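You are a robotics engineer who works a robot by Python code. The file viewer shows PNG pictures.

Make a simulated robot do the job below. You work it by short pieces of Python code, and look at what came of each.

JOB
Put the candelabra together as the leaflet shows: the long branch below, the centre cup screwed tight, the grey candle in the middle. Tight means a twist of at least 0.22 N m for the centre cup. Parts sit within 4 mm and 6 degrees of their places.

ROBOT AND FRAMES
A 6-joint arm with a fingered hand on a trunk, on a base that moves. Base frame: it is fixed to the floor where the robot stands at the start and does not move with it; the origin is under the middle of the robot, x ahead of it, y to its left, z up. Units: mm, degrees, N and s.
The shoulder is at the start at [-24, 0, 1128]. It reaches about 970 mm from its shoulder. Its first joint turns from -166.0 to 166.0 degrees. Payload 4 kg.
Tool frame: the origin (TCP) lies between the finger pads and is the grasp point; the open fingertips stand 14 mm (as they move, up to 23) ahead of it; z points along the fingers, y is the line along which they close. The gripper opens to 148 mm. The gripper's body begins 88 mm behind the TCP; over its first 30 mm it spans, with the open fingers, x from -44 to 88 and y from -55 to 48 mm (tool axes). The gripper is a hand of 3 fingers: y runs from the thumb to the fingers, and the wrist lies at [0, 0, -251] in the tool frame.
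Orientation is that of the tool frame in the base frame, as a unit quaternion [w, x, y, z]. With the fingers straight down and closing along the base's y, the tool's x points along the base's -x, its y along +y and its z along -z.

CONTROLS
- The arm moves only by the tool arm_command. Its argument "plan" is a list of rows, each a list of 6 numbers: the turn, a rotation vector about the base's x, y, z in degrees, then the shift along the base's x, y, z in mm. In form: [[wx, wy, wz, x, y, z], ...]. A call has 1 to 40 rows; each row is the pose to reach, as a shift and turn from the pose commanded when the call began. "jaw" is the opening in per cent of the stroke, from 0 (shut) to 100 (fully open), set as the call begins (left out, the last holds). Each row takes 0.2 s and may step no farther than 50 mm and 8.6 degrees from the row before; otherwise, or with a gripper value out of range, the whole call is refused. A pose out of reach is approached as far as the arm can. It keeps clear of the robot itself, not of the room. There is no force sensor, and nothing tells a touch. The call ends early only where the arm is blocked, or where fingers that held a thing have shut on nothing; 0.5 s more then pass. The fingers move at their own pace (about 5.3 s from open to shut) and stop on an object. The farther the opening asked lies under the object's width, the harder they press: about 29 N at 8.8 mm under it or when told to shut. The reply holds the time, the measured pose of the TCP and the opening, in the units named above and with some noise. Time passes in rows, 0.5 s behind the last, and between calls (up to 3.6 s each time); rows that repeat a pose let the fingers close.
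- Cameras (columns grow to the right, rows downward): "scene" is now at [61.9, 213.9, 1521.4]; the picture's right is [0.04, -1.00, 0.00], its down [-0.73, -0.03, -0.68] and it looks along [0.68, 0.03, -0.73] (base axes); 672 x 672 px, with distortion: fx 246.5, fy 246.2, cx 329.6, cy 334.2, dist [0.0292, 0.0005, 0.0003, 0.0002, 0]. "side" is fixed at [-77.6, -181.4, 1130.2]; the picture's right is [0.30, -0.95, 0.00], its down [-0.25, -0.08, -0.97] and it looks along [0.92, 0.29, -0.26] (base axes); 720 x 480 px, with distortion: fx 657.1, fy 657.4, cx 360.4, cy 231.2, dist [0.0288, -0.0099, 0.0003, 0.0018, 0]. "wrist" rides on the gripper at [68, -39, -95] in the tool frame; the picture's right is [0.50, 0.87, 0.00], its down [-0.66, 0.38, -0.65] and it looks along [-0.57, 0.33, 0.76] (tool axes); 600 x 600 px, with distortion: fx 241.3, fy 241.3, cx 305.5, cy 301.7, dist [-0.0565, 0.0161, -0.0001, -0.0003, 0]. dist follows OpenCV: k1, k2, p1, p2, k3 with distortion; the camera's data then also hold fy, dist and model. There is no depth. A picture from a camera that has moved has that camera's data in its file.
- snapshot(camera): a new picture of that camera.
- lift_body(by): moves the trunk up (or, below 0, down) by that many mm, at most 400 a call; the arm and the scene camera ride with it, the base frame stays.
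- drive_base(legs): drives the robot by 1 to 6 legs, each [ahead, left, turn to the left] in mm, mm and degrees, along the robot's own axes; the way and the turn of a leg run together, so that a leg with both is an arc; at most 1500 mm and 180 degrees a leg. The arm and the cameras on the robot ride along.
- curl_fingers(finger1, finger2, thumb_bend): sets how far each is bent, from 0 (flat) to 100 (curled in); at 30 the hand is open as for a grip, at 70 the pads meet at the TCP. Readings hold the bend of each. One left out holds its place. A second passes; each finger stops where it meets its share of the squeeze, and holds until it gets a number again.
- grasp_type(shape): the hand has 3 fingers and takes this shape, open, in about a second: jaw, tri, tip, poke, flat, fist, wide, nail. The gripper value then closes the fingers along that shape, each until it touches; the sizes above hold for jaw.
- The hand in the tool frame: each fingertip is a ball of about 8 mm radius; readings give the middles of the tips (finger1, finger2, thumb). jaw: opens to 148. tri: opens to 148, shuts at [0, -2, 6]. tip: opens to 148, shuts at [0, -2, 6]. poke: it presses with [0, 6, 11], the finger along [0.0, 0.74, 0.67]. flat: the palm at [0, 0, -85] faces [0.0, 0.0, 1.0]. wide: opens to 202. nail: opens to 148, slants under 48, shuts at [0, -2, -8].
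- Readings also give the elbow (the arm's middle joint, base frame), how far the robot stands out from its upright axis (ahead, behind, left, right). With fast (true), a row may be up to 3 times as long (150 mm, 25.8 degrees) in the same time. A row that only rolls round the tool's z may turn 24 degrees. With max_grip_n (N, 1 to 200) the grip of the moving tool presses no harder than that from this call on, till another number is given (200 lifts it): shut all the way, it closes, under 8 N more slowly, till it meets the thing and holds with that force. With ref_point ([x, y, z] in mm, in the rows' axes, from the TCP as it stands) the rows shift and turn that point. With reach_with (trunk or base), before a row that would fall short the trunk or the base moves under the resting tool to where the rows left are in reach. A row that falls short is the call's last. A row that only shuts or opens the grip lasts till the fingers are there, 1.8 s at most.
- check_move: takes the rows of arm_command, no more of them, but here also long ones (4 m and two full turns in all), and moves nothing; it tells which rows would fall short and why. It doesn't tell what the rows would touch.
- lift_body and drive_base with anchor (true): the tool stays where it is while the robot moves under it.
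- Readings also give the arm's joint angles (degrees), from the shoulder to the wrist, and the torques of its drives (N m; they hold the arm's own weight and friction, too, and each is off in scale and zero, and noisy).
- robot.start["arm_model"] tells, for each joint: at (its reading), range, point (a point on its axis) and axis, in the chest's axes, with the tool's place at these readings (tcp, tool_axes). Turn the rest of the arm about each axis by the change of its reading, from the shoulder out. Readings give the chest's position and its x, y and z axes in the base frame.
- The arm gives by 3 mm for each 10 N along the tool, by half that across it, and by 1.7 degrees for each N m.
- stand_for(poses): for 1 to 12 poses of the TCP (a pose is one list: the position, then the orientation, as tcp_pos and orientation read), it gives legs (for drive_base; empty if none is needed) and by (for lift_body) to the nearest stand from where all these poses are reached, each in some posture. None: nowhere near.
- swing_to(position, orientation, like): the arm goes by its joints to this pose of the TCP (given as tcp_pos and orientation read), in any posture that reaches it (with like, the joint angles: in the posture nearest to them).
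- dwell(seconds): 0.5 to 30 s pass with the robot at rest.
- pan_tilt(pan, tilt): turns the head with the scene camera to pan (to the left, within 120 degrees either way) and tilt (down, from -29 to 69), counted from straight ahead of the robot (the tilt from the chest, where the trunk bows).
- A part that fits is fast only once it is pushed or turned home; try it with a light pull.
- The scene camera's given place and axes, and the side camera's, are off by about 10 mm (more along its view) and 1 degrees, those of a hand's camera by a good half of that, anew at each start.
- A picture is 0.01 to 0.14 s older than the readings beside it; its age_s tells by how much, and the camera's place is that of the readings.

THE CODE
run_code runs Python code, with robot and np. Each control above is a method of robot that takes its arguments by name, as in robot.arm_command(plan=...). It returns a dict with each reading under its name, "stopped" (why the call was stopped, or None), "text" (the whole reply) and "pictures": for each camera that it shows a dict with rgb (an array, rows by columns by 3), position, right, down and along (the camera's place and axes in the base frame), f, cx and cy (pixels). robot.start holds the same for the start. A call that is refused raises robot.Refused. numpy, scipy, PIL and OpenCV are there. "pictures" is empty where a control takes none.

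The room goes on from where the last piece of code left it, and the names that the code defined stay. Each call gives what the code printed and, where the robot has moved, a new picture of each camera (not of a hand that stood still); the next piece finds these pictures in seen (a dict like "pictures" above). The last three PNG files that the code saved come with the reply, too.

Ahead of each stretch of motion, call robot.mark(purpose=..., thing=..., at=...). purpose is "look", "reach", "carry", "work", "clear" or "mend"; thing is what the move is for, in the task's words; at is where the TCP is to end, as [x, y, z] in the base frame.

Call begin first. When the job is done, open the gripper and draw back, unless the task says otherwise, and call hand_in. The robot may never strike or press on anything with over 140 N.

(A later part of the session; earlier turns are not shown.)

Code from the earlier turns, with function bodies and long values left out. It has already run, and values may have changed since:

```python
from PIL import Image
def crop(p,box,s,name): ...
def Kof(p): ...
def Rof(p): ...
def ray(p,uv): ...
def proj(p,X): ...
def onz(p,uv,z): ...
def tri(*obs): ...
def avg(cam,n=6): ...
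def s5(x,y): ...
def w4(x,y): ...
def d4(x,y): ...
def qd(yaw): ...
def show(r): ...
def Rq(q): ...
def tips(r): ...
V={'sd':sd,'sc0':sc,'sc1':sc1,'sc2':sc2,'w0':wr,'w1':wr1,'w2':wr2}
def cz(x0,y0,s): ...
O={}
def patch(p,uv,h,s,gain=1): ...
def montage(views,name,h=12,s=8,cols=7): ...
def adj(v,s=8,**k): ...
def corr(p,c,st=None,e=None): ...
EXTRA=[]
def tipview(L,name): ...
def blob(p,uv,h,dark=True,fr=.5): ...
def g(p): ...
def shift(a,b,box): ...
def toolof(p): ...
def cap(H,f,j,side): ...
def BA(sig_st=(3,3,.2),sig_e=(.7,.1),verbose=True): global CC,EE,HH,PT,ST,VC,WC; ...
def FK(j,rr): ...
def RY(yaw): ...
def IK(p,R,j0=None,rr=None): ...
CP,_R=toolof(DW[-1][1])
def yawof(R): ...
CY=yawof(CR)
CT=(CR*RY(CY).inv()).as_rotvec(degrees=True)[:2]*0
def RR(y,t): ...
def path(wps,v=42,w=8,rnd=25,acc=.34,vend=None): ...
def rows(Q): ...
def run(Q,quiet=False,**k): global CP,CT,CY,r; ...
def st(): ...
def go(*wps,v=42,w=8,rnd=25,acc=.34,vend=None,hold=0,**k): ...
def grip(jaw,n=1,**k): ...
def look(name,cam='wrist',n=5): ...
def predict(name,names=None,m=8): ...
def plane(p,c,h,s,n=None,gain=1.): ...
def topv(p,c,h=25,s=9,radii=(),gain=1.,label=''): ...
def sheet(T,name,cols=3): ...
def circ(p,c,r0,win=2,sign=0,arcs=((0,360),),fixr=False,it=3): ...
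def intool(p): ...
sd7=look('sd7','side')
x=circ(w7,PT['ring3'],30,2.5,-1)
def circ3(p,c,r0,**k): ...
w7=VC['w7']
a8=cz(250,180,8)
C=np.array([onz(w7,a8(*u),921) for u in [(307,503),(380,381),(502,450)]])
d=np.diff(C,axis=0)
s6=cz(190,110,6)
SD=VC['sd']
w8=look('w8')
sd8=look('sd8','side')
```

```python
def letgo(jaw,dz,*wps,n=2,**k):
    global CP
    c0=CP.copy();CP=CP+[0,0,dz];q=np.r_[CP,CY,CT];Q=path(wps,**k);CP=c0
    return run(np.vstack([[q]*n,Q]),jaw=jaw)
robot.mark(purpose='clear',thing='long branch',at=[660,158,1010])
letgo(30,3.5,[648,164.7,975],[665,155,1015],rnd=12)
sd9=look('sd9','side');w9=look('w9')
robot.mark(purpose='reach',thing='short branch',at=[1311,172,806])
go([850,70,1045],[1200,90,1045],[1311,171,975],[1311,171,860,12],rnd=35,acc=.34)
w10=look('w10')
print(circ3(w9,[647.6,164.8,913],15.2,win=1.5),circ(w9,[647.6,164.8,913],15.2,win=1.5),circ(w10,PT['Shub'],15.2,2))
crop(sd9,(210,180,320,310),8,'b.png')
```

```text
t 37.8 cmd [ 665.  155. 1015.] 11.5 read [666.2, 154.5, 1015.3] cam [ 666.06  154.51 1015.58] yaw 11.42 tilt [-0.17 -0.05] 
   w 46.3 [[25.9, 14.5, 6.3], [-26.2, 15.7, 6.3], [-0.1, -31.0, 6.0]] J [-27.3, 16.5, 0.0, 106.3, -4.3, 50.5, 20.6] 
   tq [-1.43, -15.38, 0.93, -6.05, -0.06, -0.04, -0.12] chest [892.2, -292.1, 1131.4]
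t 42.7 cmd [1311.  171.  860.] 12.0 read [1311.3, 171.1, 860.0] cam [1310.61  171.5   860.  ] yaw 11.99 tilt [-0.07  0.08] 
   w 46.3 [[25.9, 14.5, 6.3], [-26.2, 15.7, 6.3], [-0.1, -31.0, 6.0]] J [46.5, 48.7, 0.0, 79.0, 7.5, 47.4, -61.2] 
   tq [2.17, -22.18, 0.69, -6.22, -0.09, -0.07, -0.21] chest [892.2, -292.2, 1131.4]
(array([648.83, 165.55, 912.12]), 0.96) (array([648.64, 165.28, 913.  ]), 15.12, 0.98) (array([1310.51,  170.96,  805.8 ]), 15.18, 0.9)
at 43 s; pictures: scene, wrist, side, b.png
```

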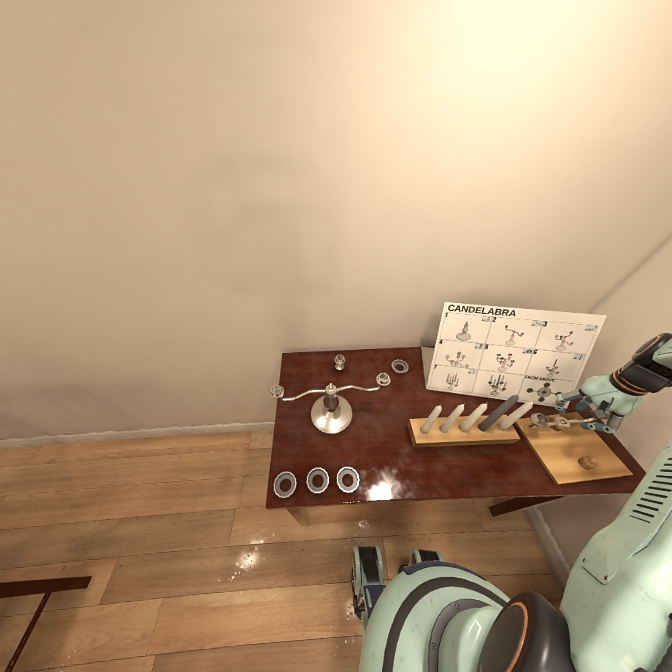

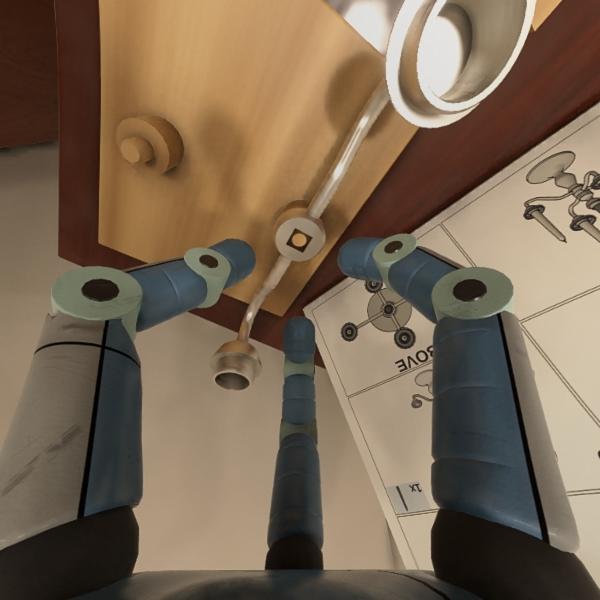

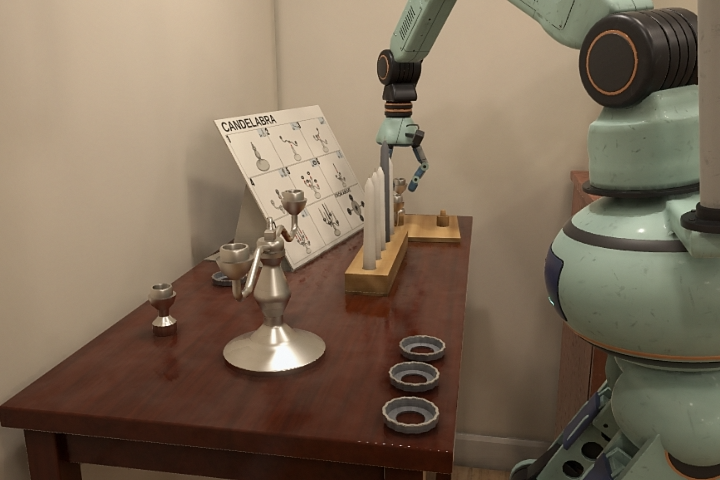

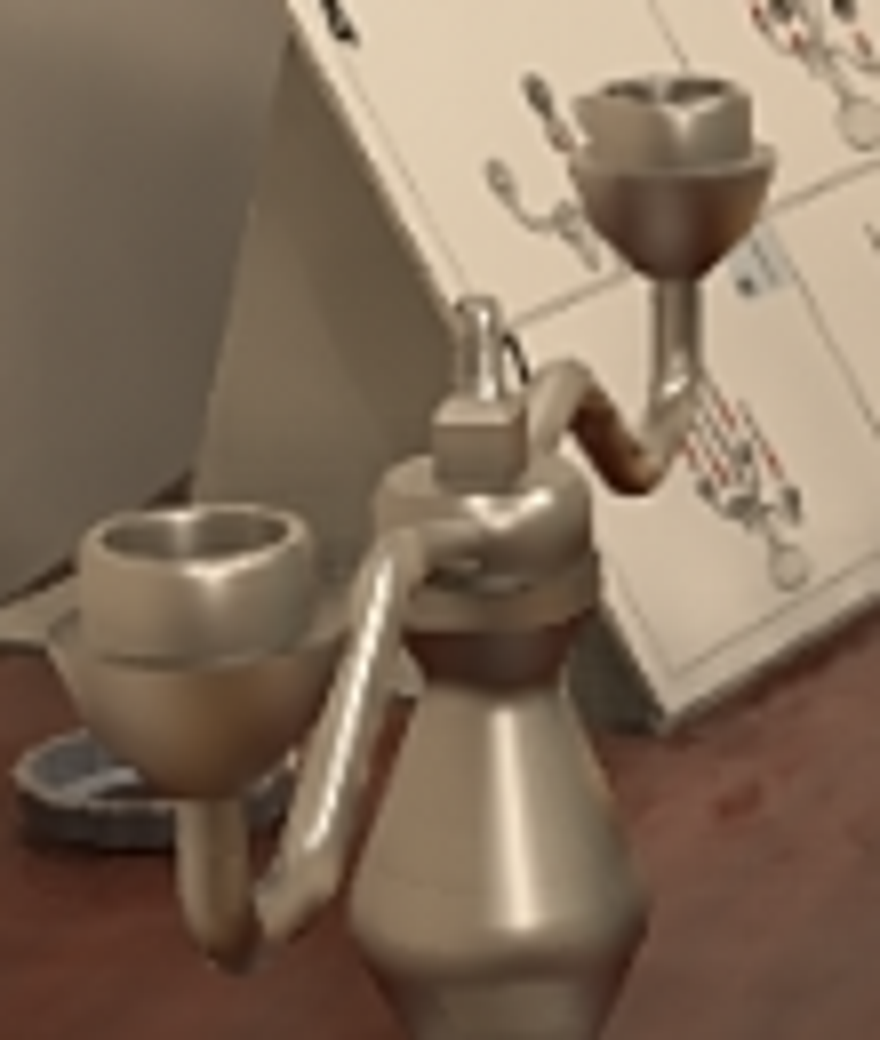

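```python
go([1310.9,170.5,806,12],v=22)
w11=look('w11');print(circ3(w11,PT['Shub'],15.2,win=2))
grip(0,n=2)
w12=look('w12');print(circ3(w12,PT['Shub'],15.2,win=2))
robot.mark(purpose='carry',thing='short branch',at=[648,165,924])
go([1310.9,170.5,845],[1311,150,900],v=25,rnd=8)
w13=look('w13')
Image.fromarray(np.hstack([w11['rgb'],w12['rgb'],w13['rgb']]).astype(np.uint8)).save('a.png')
crop(VC['w9'],(0,0,600,600),1.6,'b.png')
```

```text
t 44.0 cmd [1310.9  170.5  806. ] 12.0 read [1311.1, 171.0, 806.5] cam [1311.82  171.78  804.96] yaw 12.11 tilt [-0.    0.18] 
   w 46.3 [[25.9, 14.5, 6.3], [-26.2, 15.7, 6.3], [-0.1, -31.0, 6.0]] J [46.1, 54.3, 0.0, 78.0, 8.1, 42.7, -61.6] 
   tq [1.62, -23.26, 0.66, -5.34, -0.1, -0.09, -0.17] chest [892.3, -292.2, 1131.4]
(array([1311.36,  171.66,  806.53]), 0.78)
t 45.5 cmd [1310.9  170.5  806. ] 12.0 read [1311.1, 170.8, 806.1] cam [1311.71  171.57  804.65] yaw 12.10 tilt [-0.01  0.17] 
   w 31.0 [[17.6, 10.9, 4.8], [-17.8, 9.4, 6.0], [-0.5, -22.1, 5.0]] J [46.1, 54.3, 0.0, 78.1, 8.1, 42.6, -61.6] 
   tq [2.24, -23.3, 0.93, -5.99, -0.06, -0.03, -0.17] chest [892.3, -292.1, 1131.4]
(array([1312.24,  171.31,  806.31]), 0.82)
t 47.2 cmd [1311.  150.  900.] 12.0 read [1311.6, 148.9, 900.3] cam [1311.05  150.36  899.97] yaw 12.08 tilt [0.06 0.12] 
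   w 30.9 [[18.5, 9.3, 4.7], [-16.5, 10.6, 5.1], [-0.5, -22.1, 5.0]] J [48.4, 43.0, 0.0, 83.4, 7.6, 48.8, -62.9] 
   tq [2.3, -23.33, 0.57, -6.72, -0.19, 0.08, -0.15] chest [892.4, -292.1, 1131.4]
at 47 s; pictures: scene, wrist, side, a.png, b.png
```

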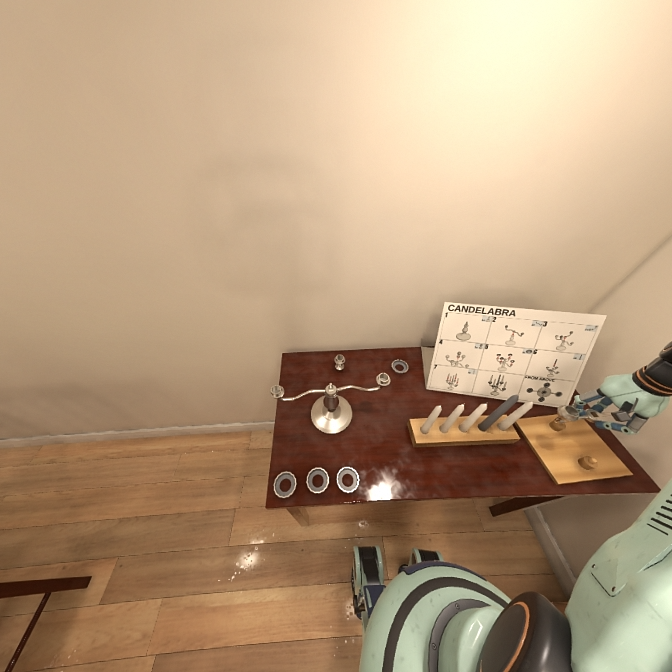

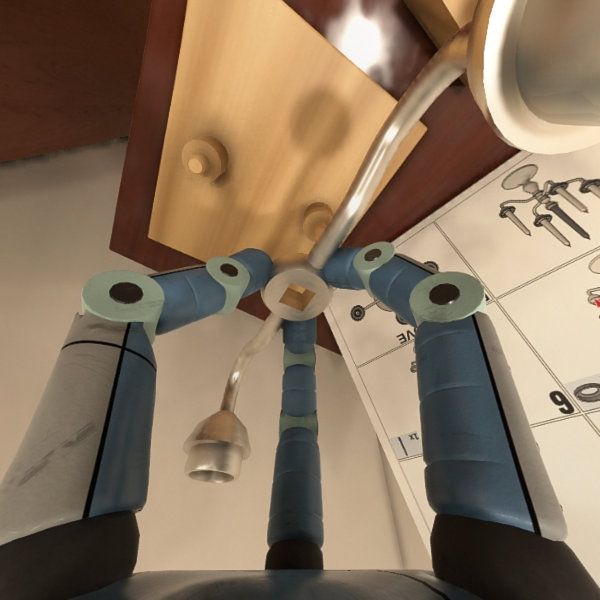

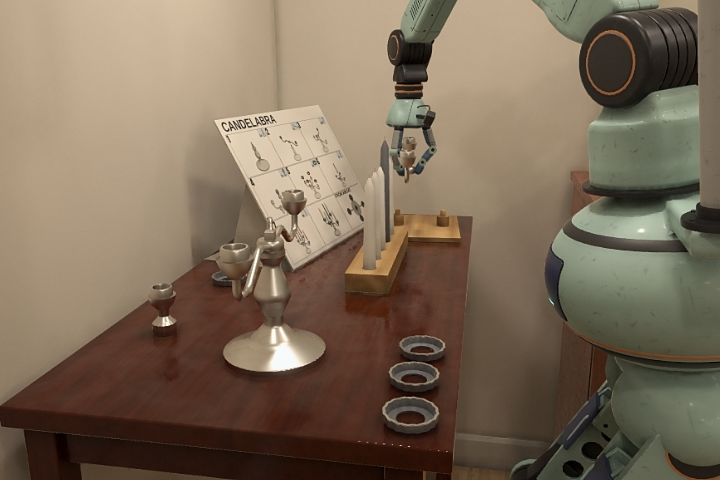

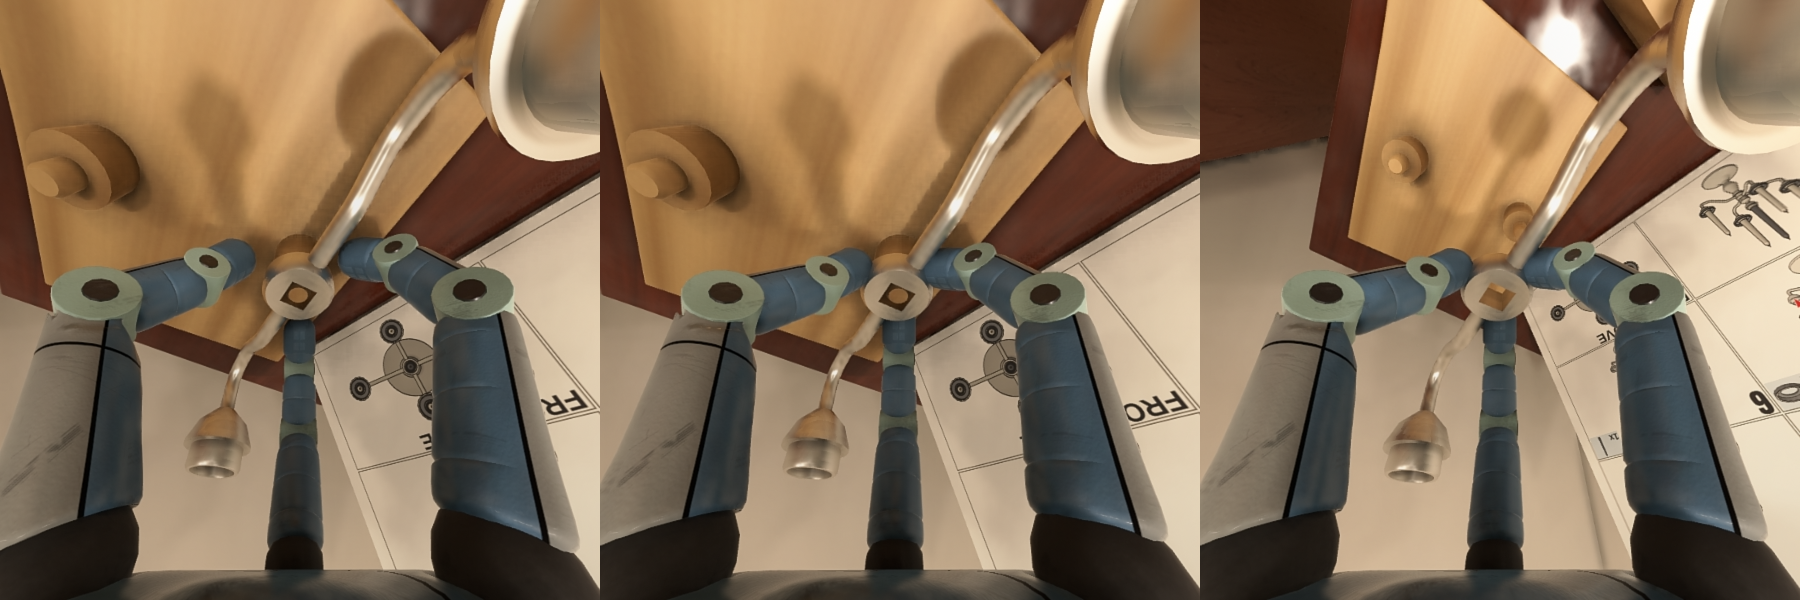

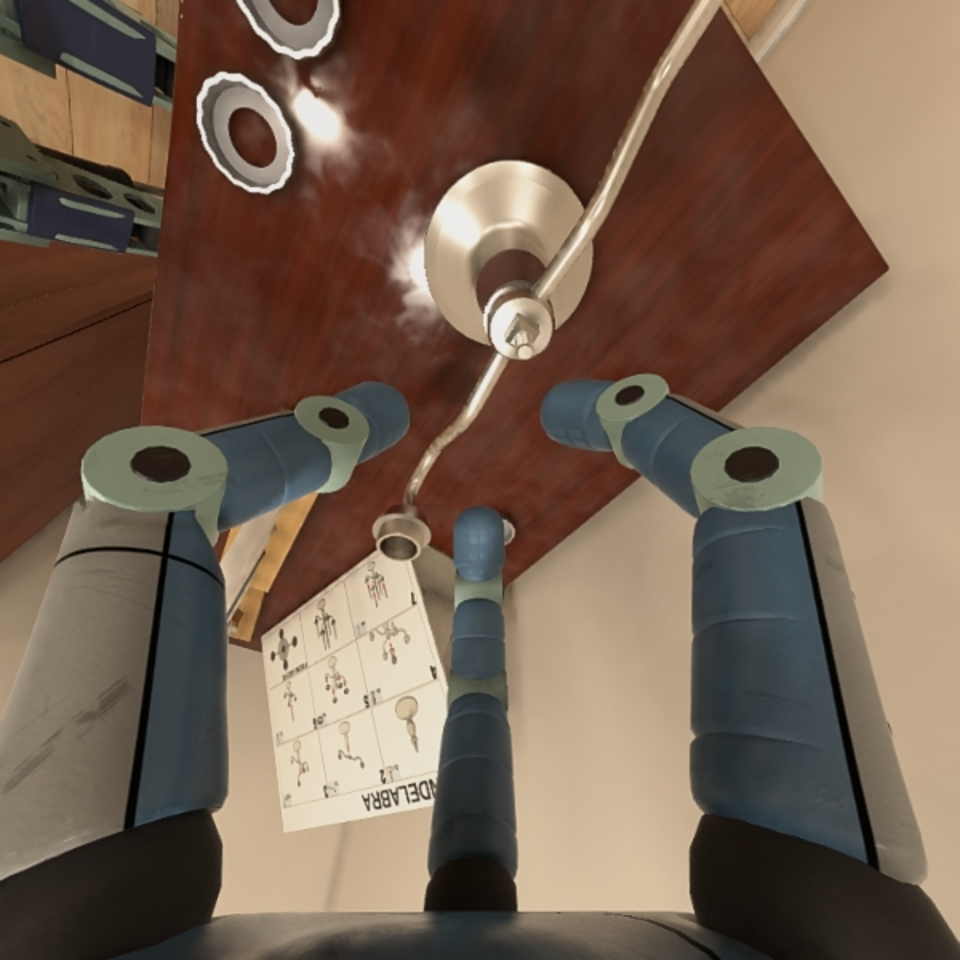

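```python
go([1295,110,1040,22],[1200,90,1060,35],[800,110,1050,88],[660,160,1030,101.5],[648,165,980,101.5],rnd=25,acc=.25)
w14=look('w14');sd14=look('sd14','side');sc14=look('sc14','scene')
print(circ3(w14,[648,165,982],15.2,win=2),circ(w14,[648,165,913],15.2,win=2,arcs=((170,420),)))
crop(w14,(250,180,350,330),8,'a.png');crop(sd14,(170,110,370,280),6,'b.png')
sheet([topv(w14,[648,165,z],radii=[15.2],label=str(z)) for z in (913,922,982)],'c.png')
```

```text
t 52.2 cmd [648. 165. 980.] 101.5 read [648.6, 163.6, 979.2] cam [648.24 165.23 979.46] yaw 101.48 tilt [ 0.12 -0.03] 
   w 31.0 [[18.5, 9.3, 4.7], [-16.5, 10.6, 5.1], [-0.5, -22.1, 5.0]] J [-28.3, 21.9, 0.0, 104.5, -4.9, 47.3, -67.8] 
   tq [-0.85, -18.22, 0.61, -6.39, -0.05, -0.08, -0.14] chest [892.2, -292.0, 1131.4]
(array([648.84, 165.09, 981.83]), 0.88) (array([648.05, 165.66, 913.  ]), 14.32, 0.6)
at 52 s; pictures: scene, wrist, side, a.png, b.png, c.png
```

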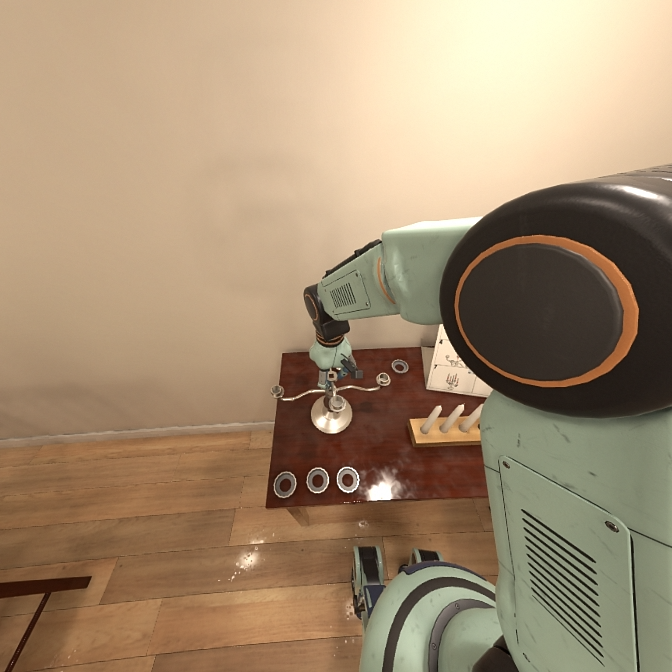

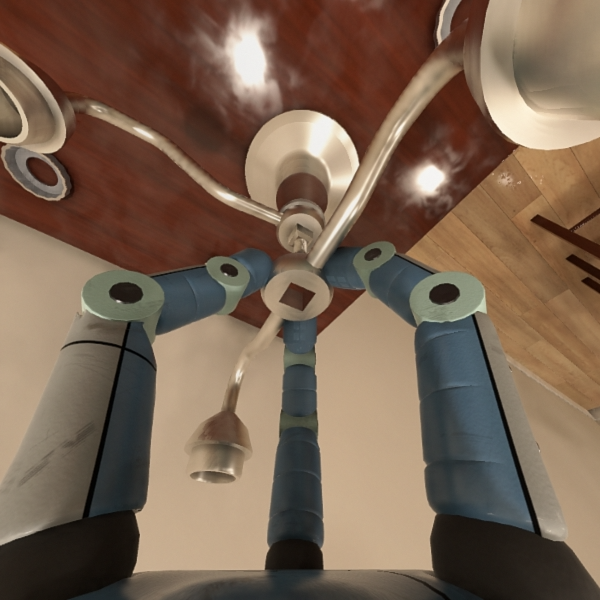

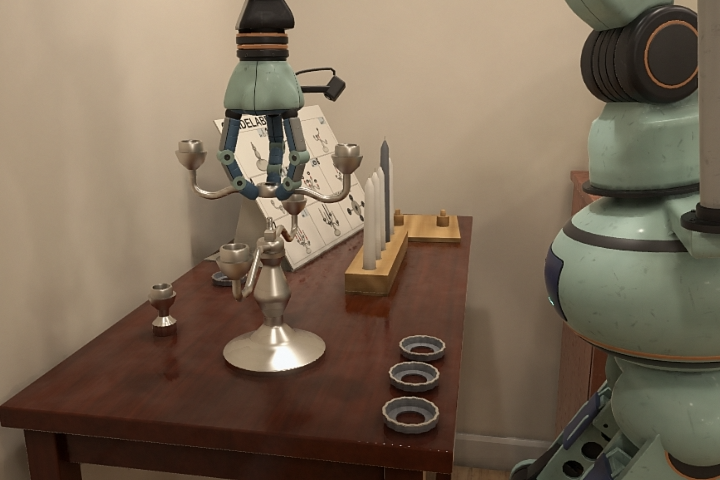

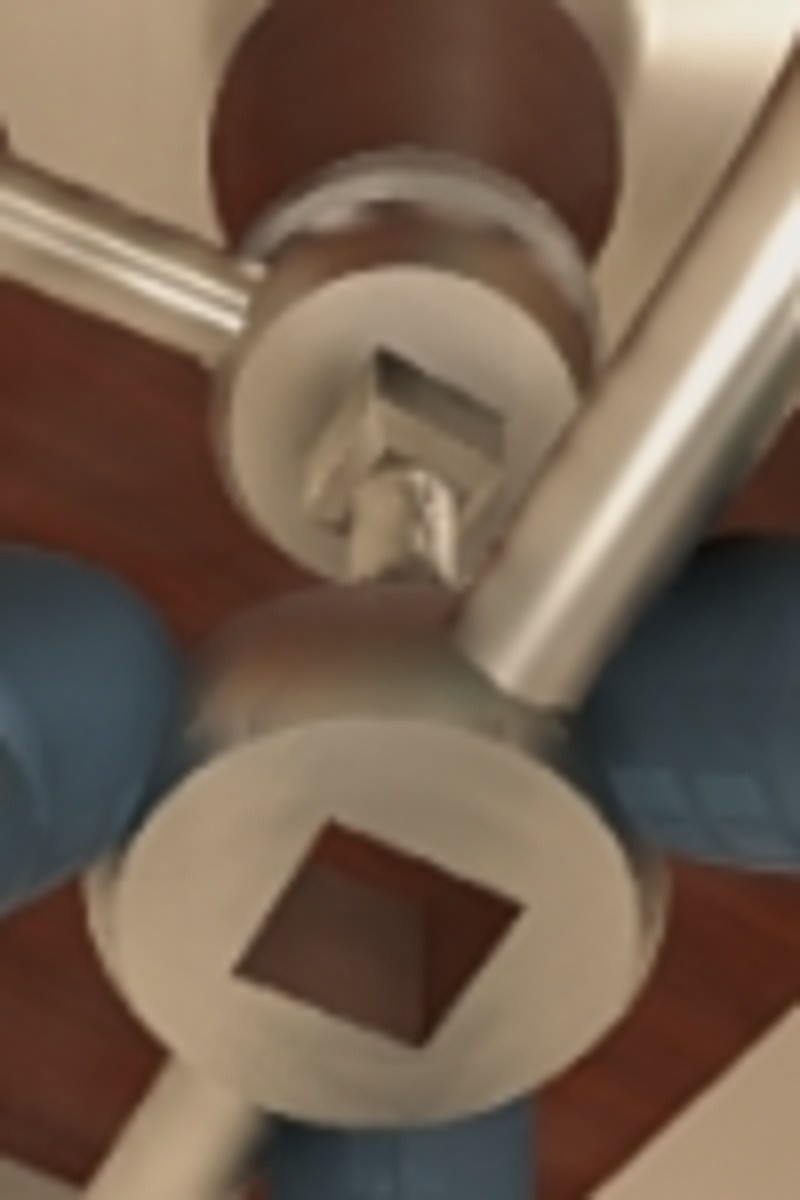

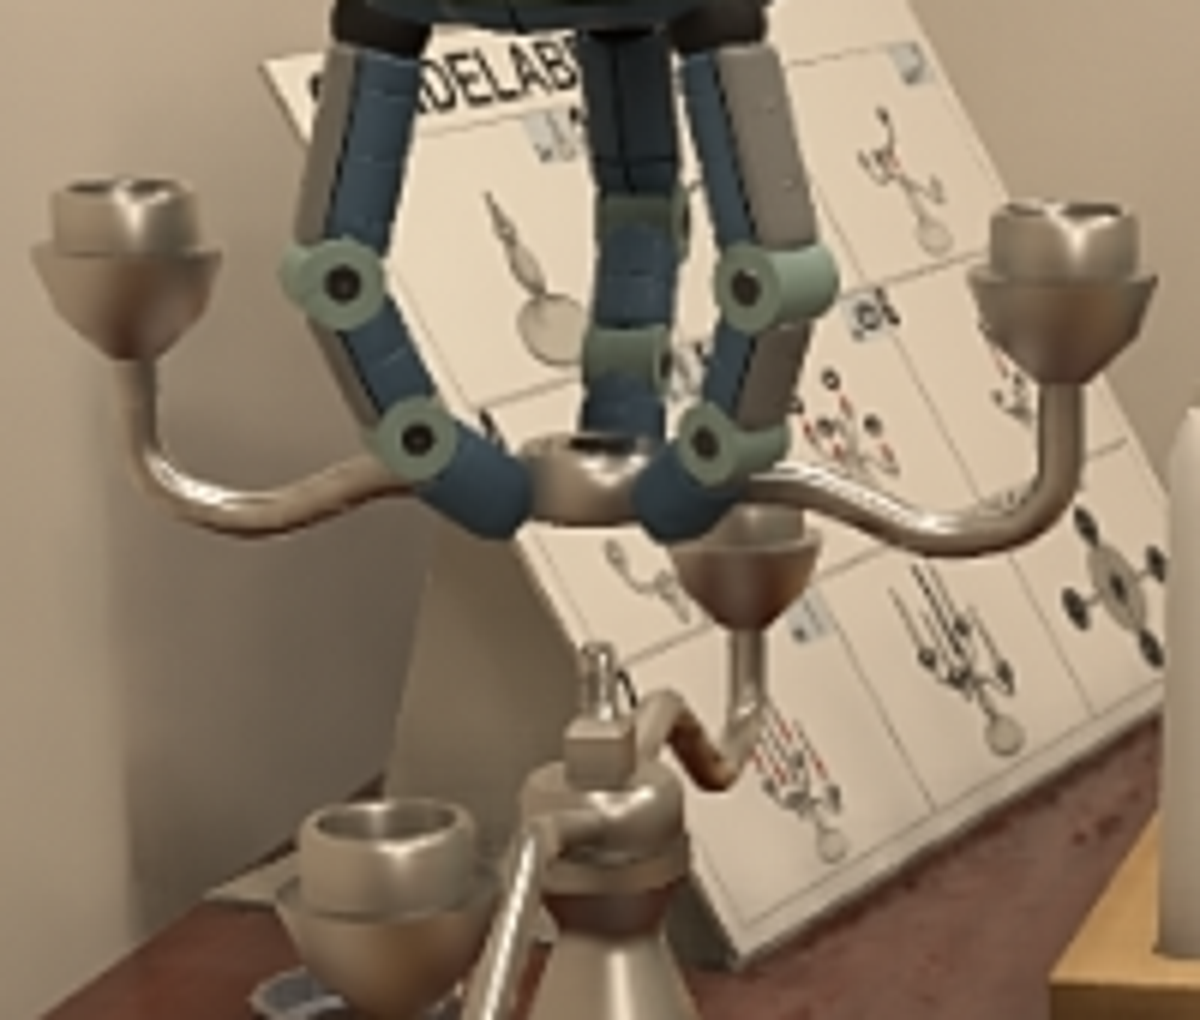

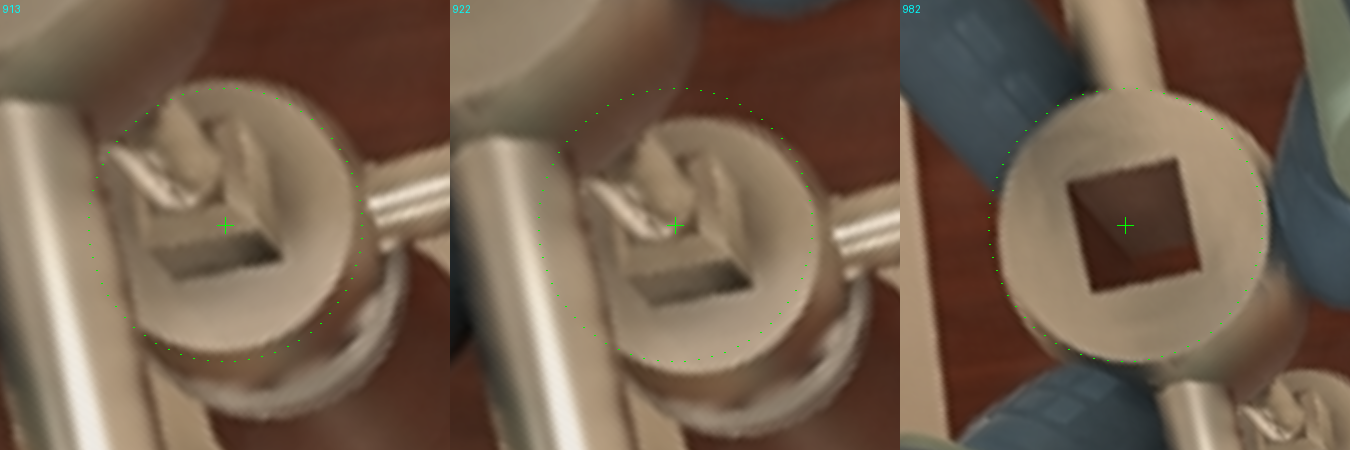

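```python
s6=cz(170,110,6)
def onplane(p,uv,X0,n):
    o,d=ray(p,uv);n=np.array(n,float);return o+d*((np.array(X0)-o)@n)/(d@n)
n_=[np.cos(np.radians(12.4)),np.sin(np.radians(12.4)),0]
a,b=[onplane(SD,s6(*u),[648.8,165,982],n_) for u in [(123,186),(1065,211)]];tl=np.degrees(np.arcsin((a-b)[2]/np.linalg.norm(a-b)));print(a,b,tl)
tl=float(np.clip(tl,-2,2))
go([646.7,165.9,958,100.7,-tl*n_[0],-tl*n_[1]],[646.7,165.9,922],v=12,rnd=4,acc=.5,vend=.2)
w15=look('w15');sd15=look('sd15','side')
print(circ3(w15,[647.6,165,927],15.2,win=2),shift(sd14,sd15,(215,310,335,380)))
crop(w15,(220,200,380,350),6,'a.png');crop(sd15,(170,160,370,330),6,'b.png')
```

```text
[ 628.69  256.44 1033.92] [ 669.67   70.08 1030.4 ] 1.055349921473037
t 54.0 cmd [646.7 165.9 922. ] 100.7 read [647.4, 165.7, 926.3] cam [647.51 167.   925.87] yaw 100.60 tilt [ 0.27 -0.77] 
   w 31.2 [[19.1, 10.7, 5.6], [-16.5, 10.6, 5.1], [-0.5, -20.7, 4.0]] J [-27.8, 27.9, 0.0, 105.0, -5.0, 41.4, -67.0] 
   tq [-0.47, -14.45, 0.63, -5.48, -0.35, -1.16, -0.18] chest [891.0, -293.3, 1132.0]
(array([647.04, 167.05, 927.63]), 0.89) [ 0.31 -0.19]
at 54 s; pictures: scene, wrist, side, a.png, b.png
```

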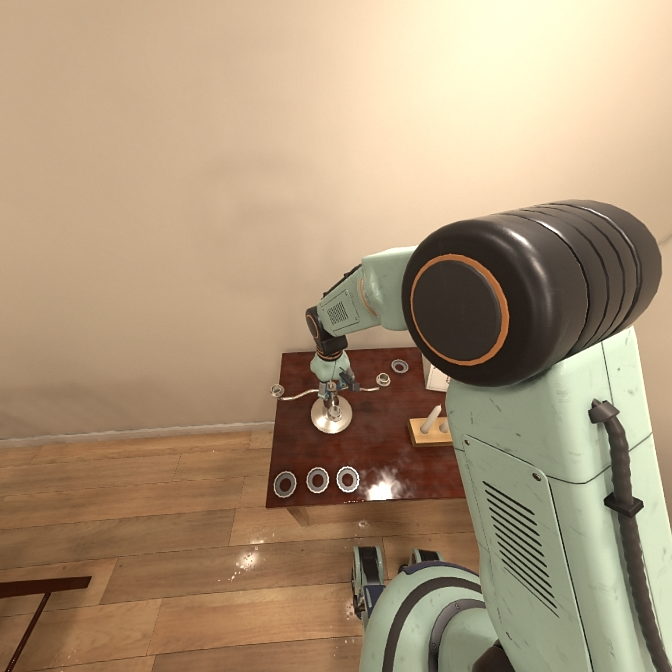

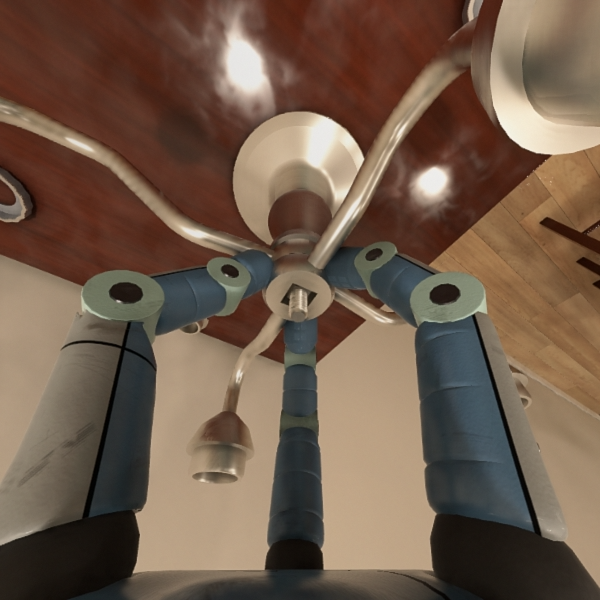

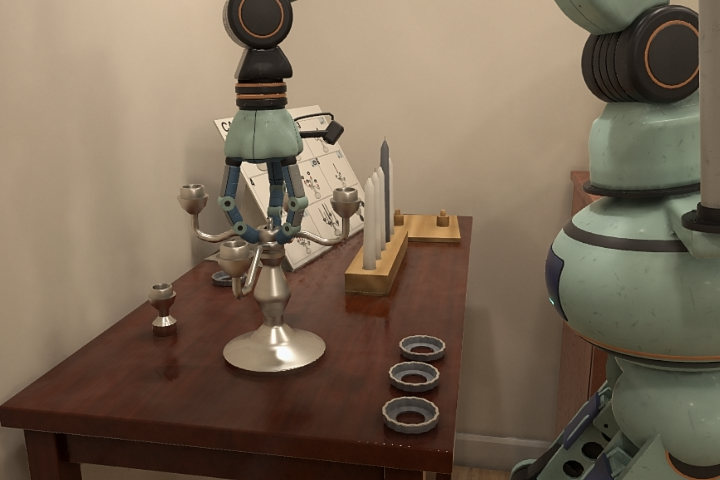

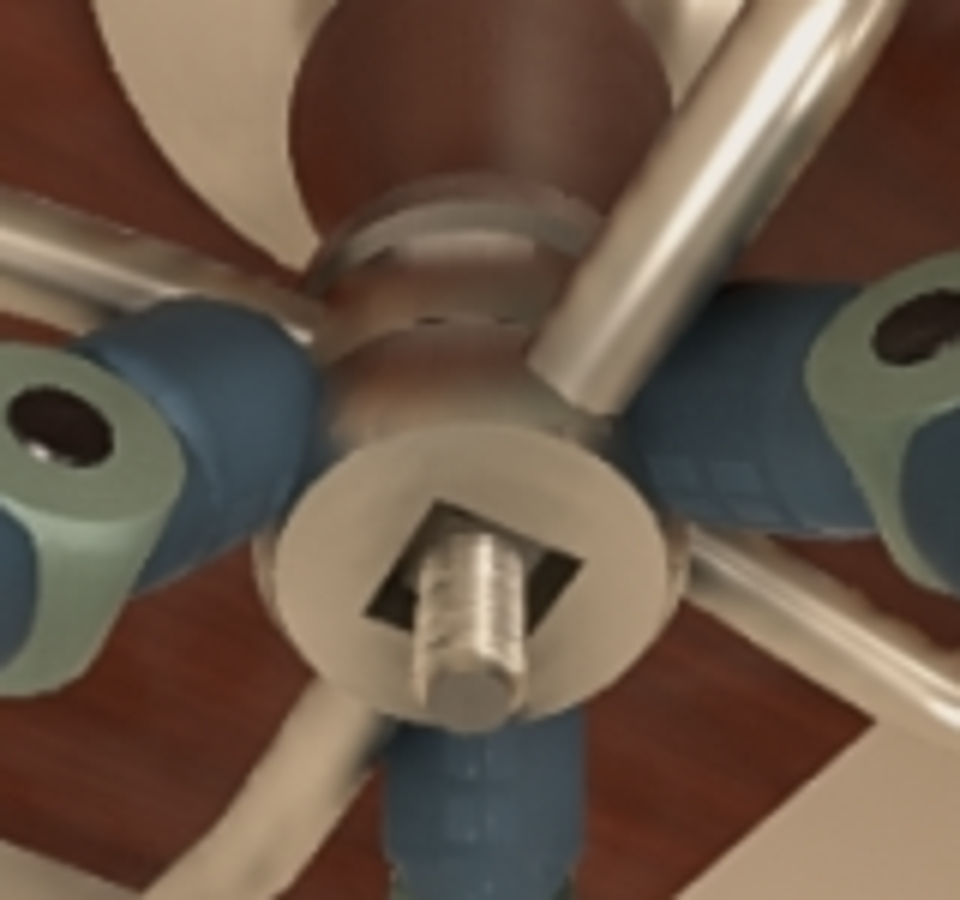

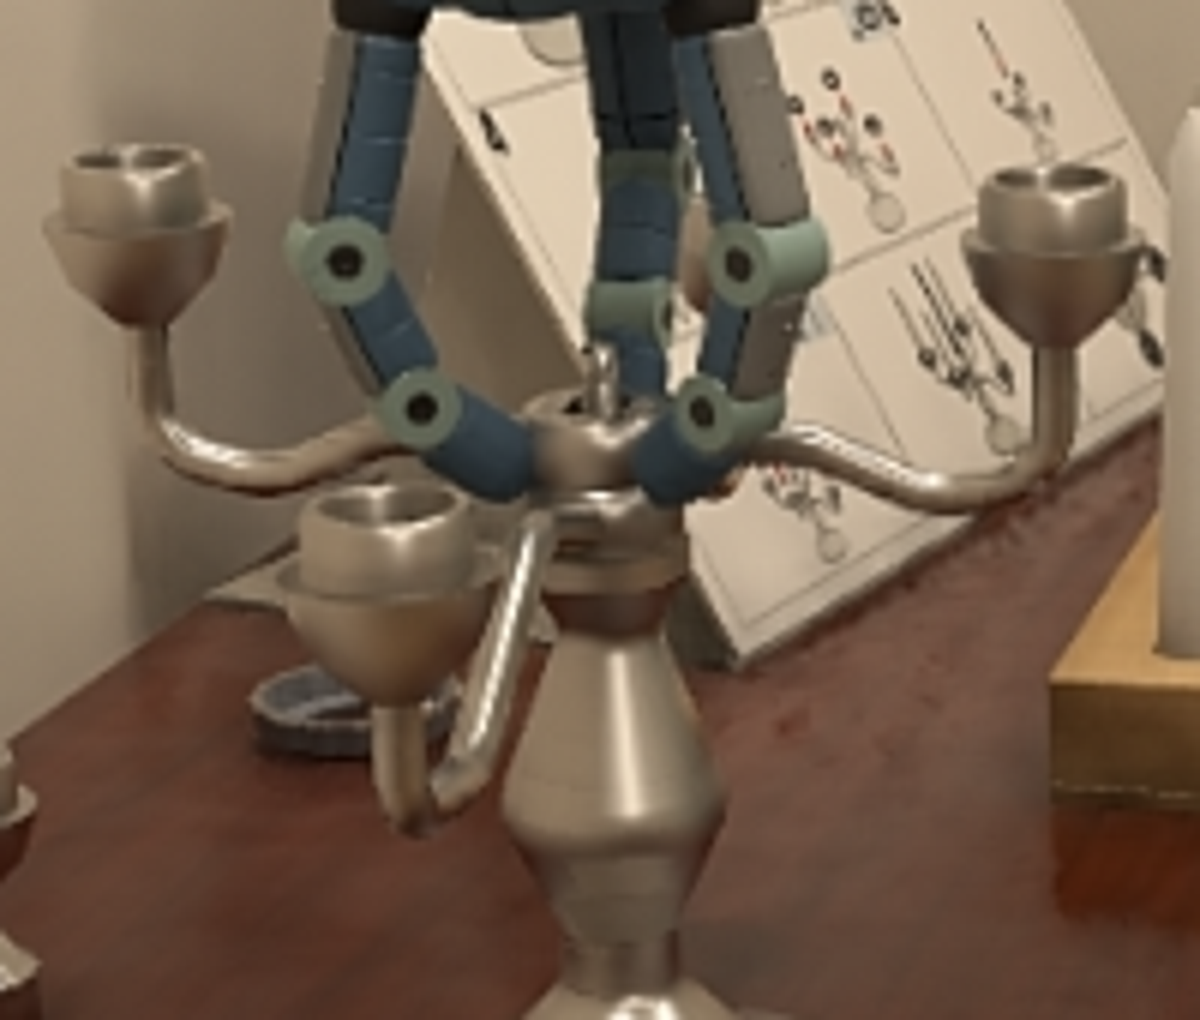

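```python
robot.mark(purpose='clear',thing='short branch',at=[650,185,1025])
letgo(30,3.5,[646.7,165.9,1005,100.7,0,0],[650,195,1028,108],rnd=12)
w16=look('w16');sd16=look('sd16','side')
robot.mark(purpose='reach',thing='centre cup',at=[665,341,829])
go([664.8,341,1025,150],[664.8,341,880,150],rnd=18)
w17=look('w17');sd17=look('sd17','side')
print(circ(w17,PT['cup'],11.9,2,1),circ3(w17,PT['cup'],11.9,win=2,sign=1))
crop(w17,(240,160,360,290),8,'a.png');crop(sd17,(110,200,230,350),7,'b.png');crop(w16,(0,0,600,600),1.6,'c.png')
```

```text
t 55.8 cmd [ 650.  195. 1028.] 108.0 read [651.8, 193.7, 1027.9] cam [ 650.96  194.26 1027.77] yaw 107.99 tilt [-0.06  0.01] 
   w 45.9 [[25.9, 14.8, 6.2], [-26.2, 14.6, 5.7], [0.5, -29.2, 6.1]] J [-26.6, 20.9, 0.0, 96.5, -3.9, 55.8, -77.1] 
   tq [-1.11, -16.56, 0.87, -5.93, -0.18, 0.0, -0.02] chest [891.3, -291.6, 1132.3]
t 58.3 cmd [664.8 341.  880. ] 150.0 read [665.0, 341.6, 879.4] cam [665.72 342.48 880.12] yaw 149.75 tilt [-0.01  0.1 ] 
   w 45.9 [[25.9, 14.8, 6.2], [-26.2, 14.6, 5.7], [0.5, -29.2, 6.1]] J [-18.4, 50.7, 0.0, 66.7, -2.8, 55.4, -127.7] 
   tq [-1.01, -24.1, 0.43, -6.01, -0.13, -0.09, -0.05] chest [891.2, -291.4, 1132.3]
(array([665.14, 342.15, 827.08]), 11.98, 1.0) (array([665.62, 342.13, 828.02]), 0.99)
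at 58 s; pictures: scene, wrist, side, a.png, b.png, c.png
```

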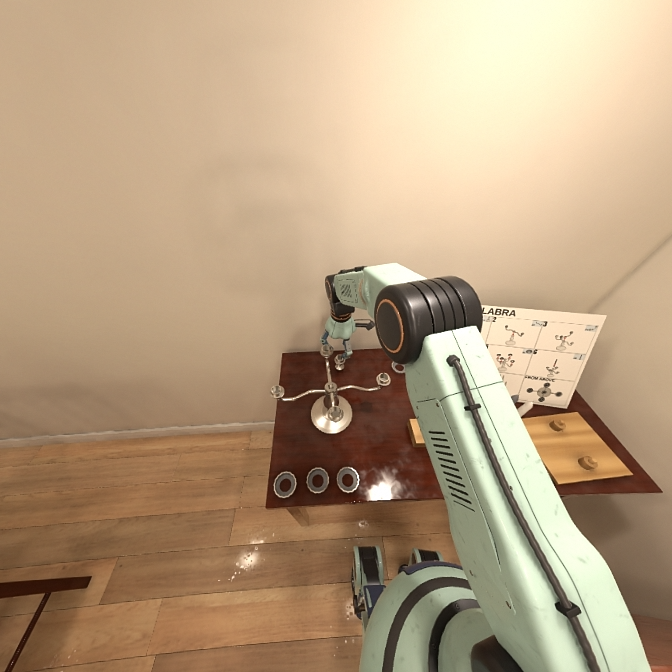

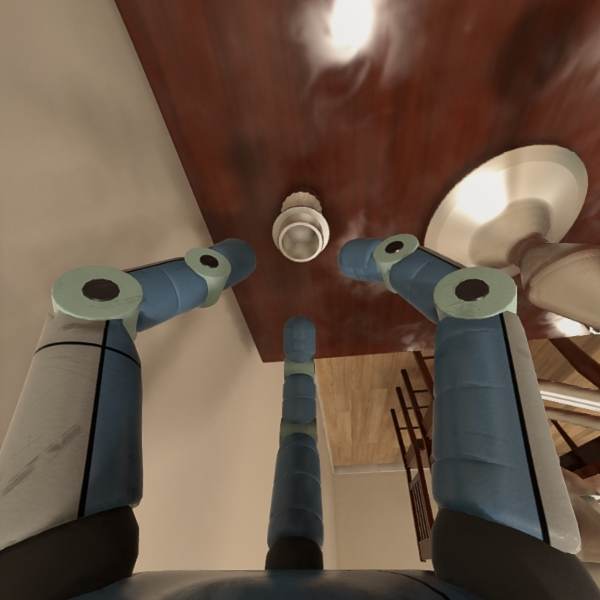

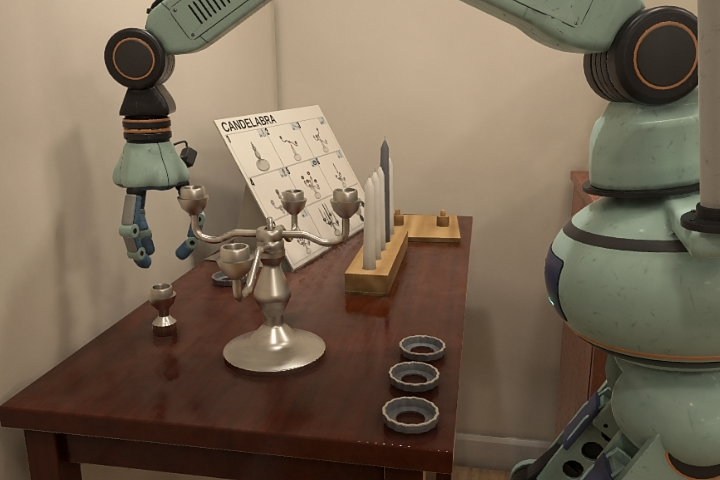

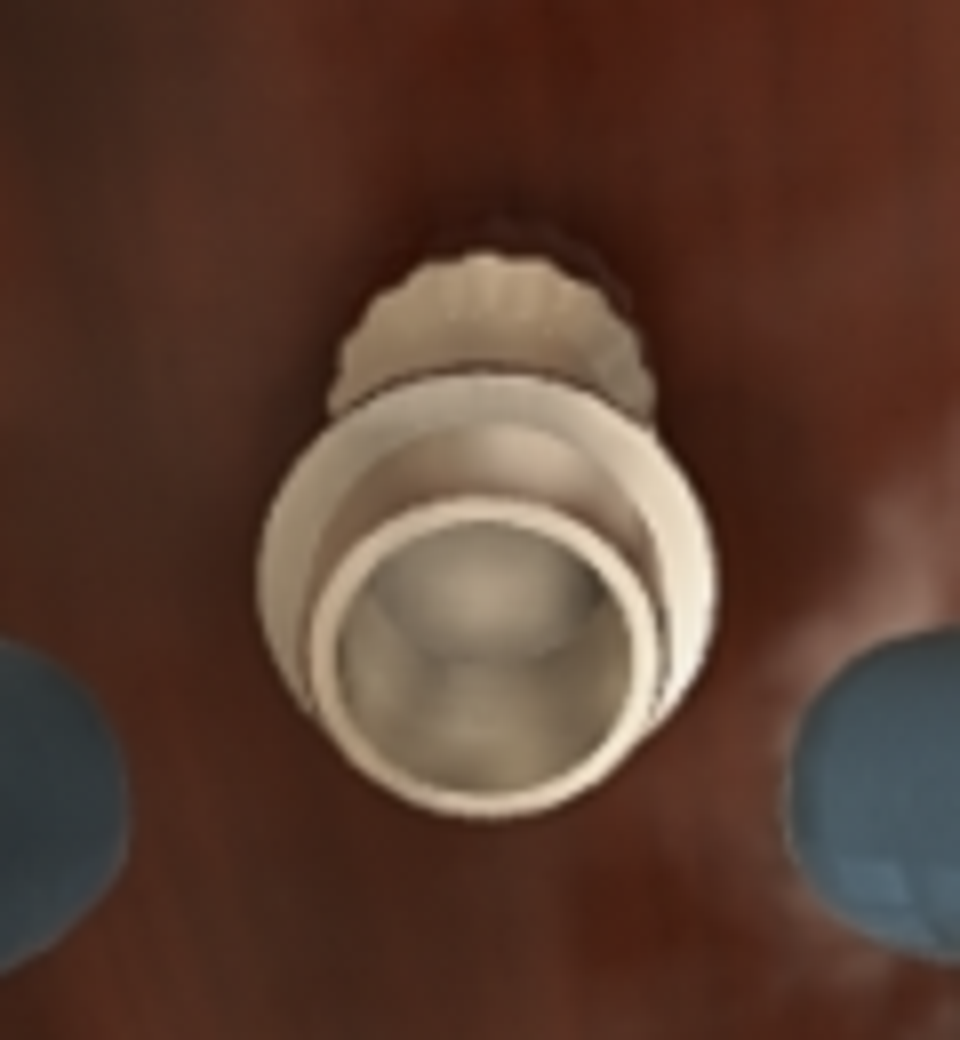

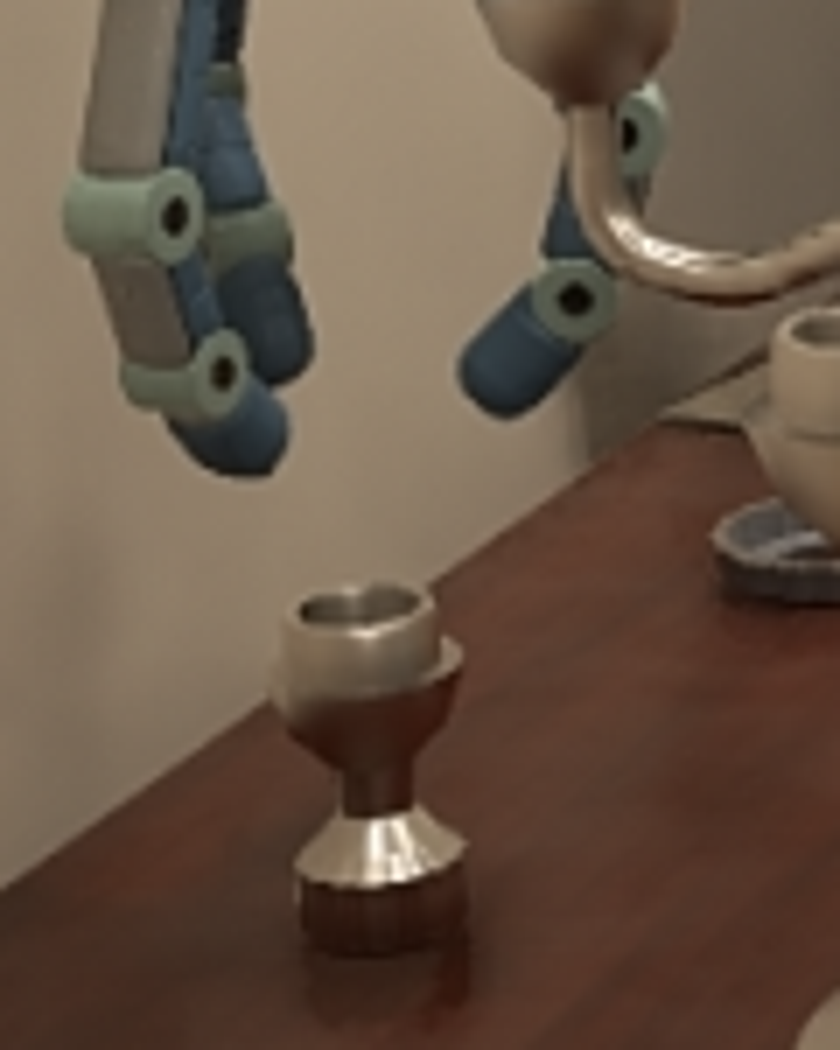

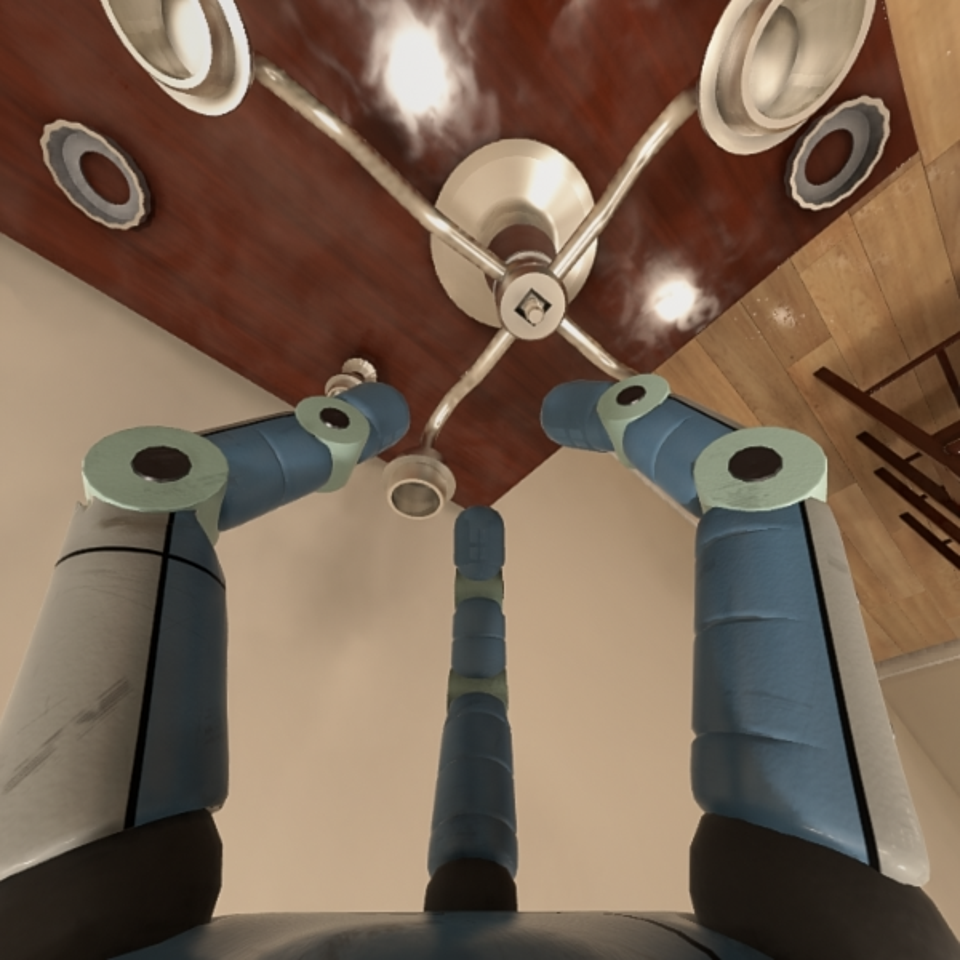

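```python
for z in (810,812,814): print(circ(w17,[665.1,342.1,z],19.5,1.5,-1,arcs=((-110,110),)))
print(circ(w17,[665.1,342.1,827],13.7,1,-1))
go([664.4,340.7,826.8,150],v=20)
w18=look('w18');print(circ(w18,PT['cup'],11.9,2,1),circ3(w18,PT['cup'],12,win=2,sign=1))
grip(0,n=2)
w19=look('w19');print(circ3(w19,PT['cup'],12,win=2,sign=1));sd19=look('sd19','side')
sheet([patch(w18,(299,285),65,5),patch(w19,(299,285),65,5)],'a.png');crop(sd19,(110,200,230,350),7,'b.png')
```

```text
(array([662.58, 342.26, 810.  ]), 19.92, 0.99)
(array([663.5 , 342.18, 812.  ]), 19.68, 0.99)
(array([664.46, 342.13, 814.  ]), 19.43, 0.99)
(array([665.06, 342.16, 827.  ]), 13.93, 0.97)
t 59.6 cmd [664.4 340.7 826.8] 150.0 read [664.5, 339.0, 827.3] cam [665.31 340.89 825.73] yaw 149.76 tilt [-0.02  0.05] 
   w 45.9 [[25.9, 14.8, 6.2], [-26.2, 14.6, 5.7], [0.5, -29.2, 6.1]] J [-18.2, 55.7, 0.0, 66.2, -2.9, 50.9, -127.6] 
   tq [-0.96, -24.44, 0.44, -5.74, -0.13, -0.09, -0.12] chest [891.2, -291.5, 1132.3]
(array([665.72, 341.5 , 827.08]), 11.91, 1.0) (array([665.17, 341.54, 826.43]), 1.0)
t 61.3 cmd [664.4 340.7 826.8] 150.0 read [664.6, 340.2, 827.5] cam [663.91 341.68 828.91] yaw 149.71 tilt [-0.08  0.13] 
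   w 27.7 [[18.0, 10.9, 4.7], [-16.7, 9.7, 5.5], [0.1, -21.2, 4.8]] J [-18.2, 55.5, 0.0, 66.3, -2.8, 51.0, -127.6] 
   tq [-0.71, -21.58, 0.96, -5.32, -0.23, 0.12, -0.2] chest [891.3, -291.8, 1132.3]
(array([664.22, 341.98, 827.67]), 1.0)
at 61 s; pictures: scene, wrist, side, a.png, b.png
```

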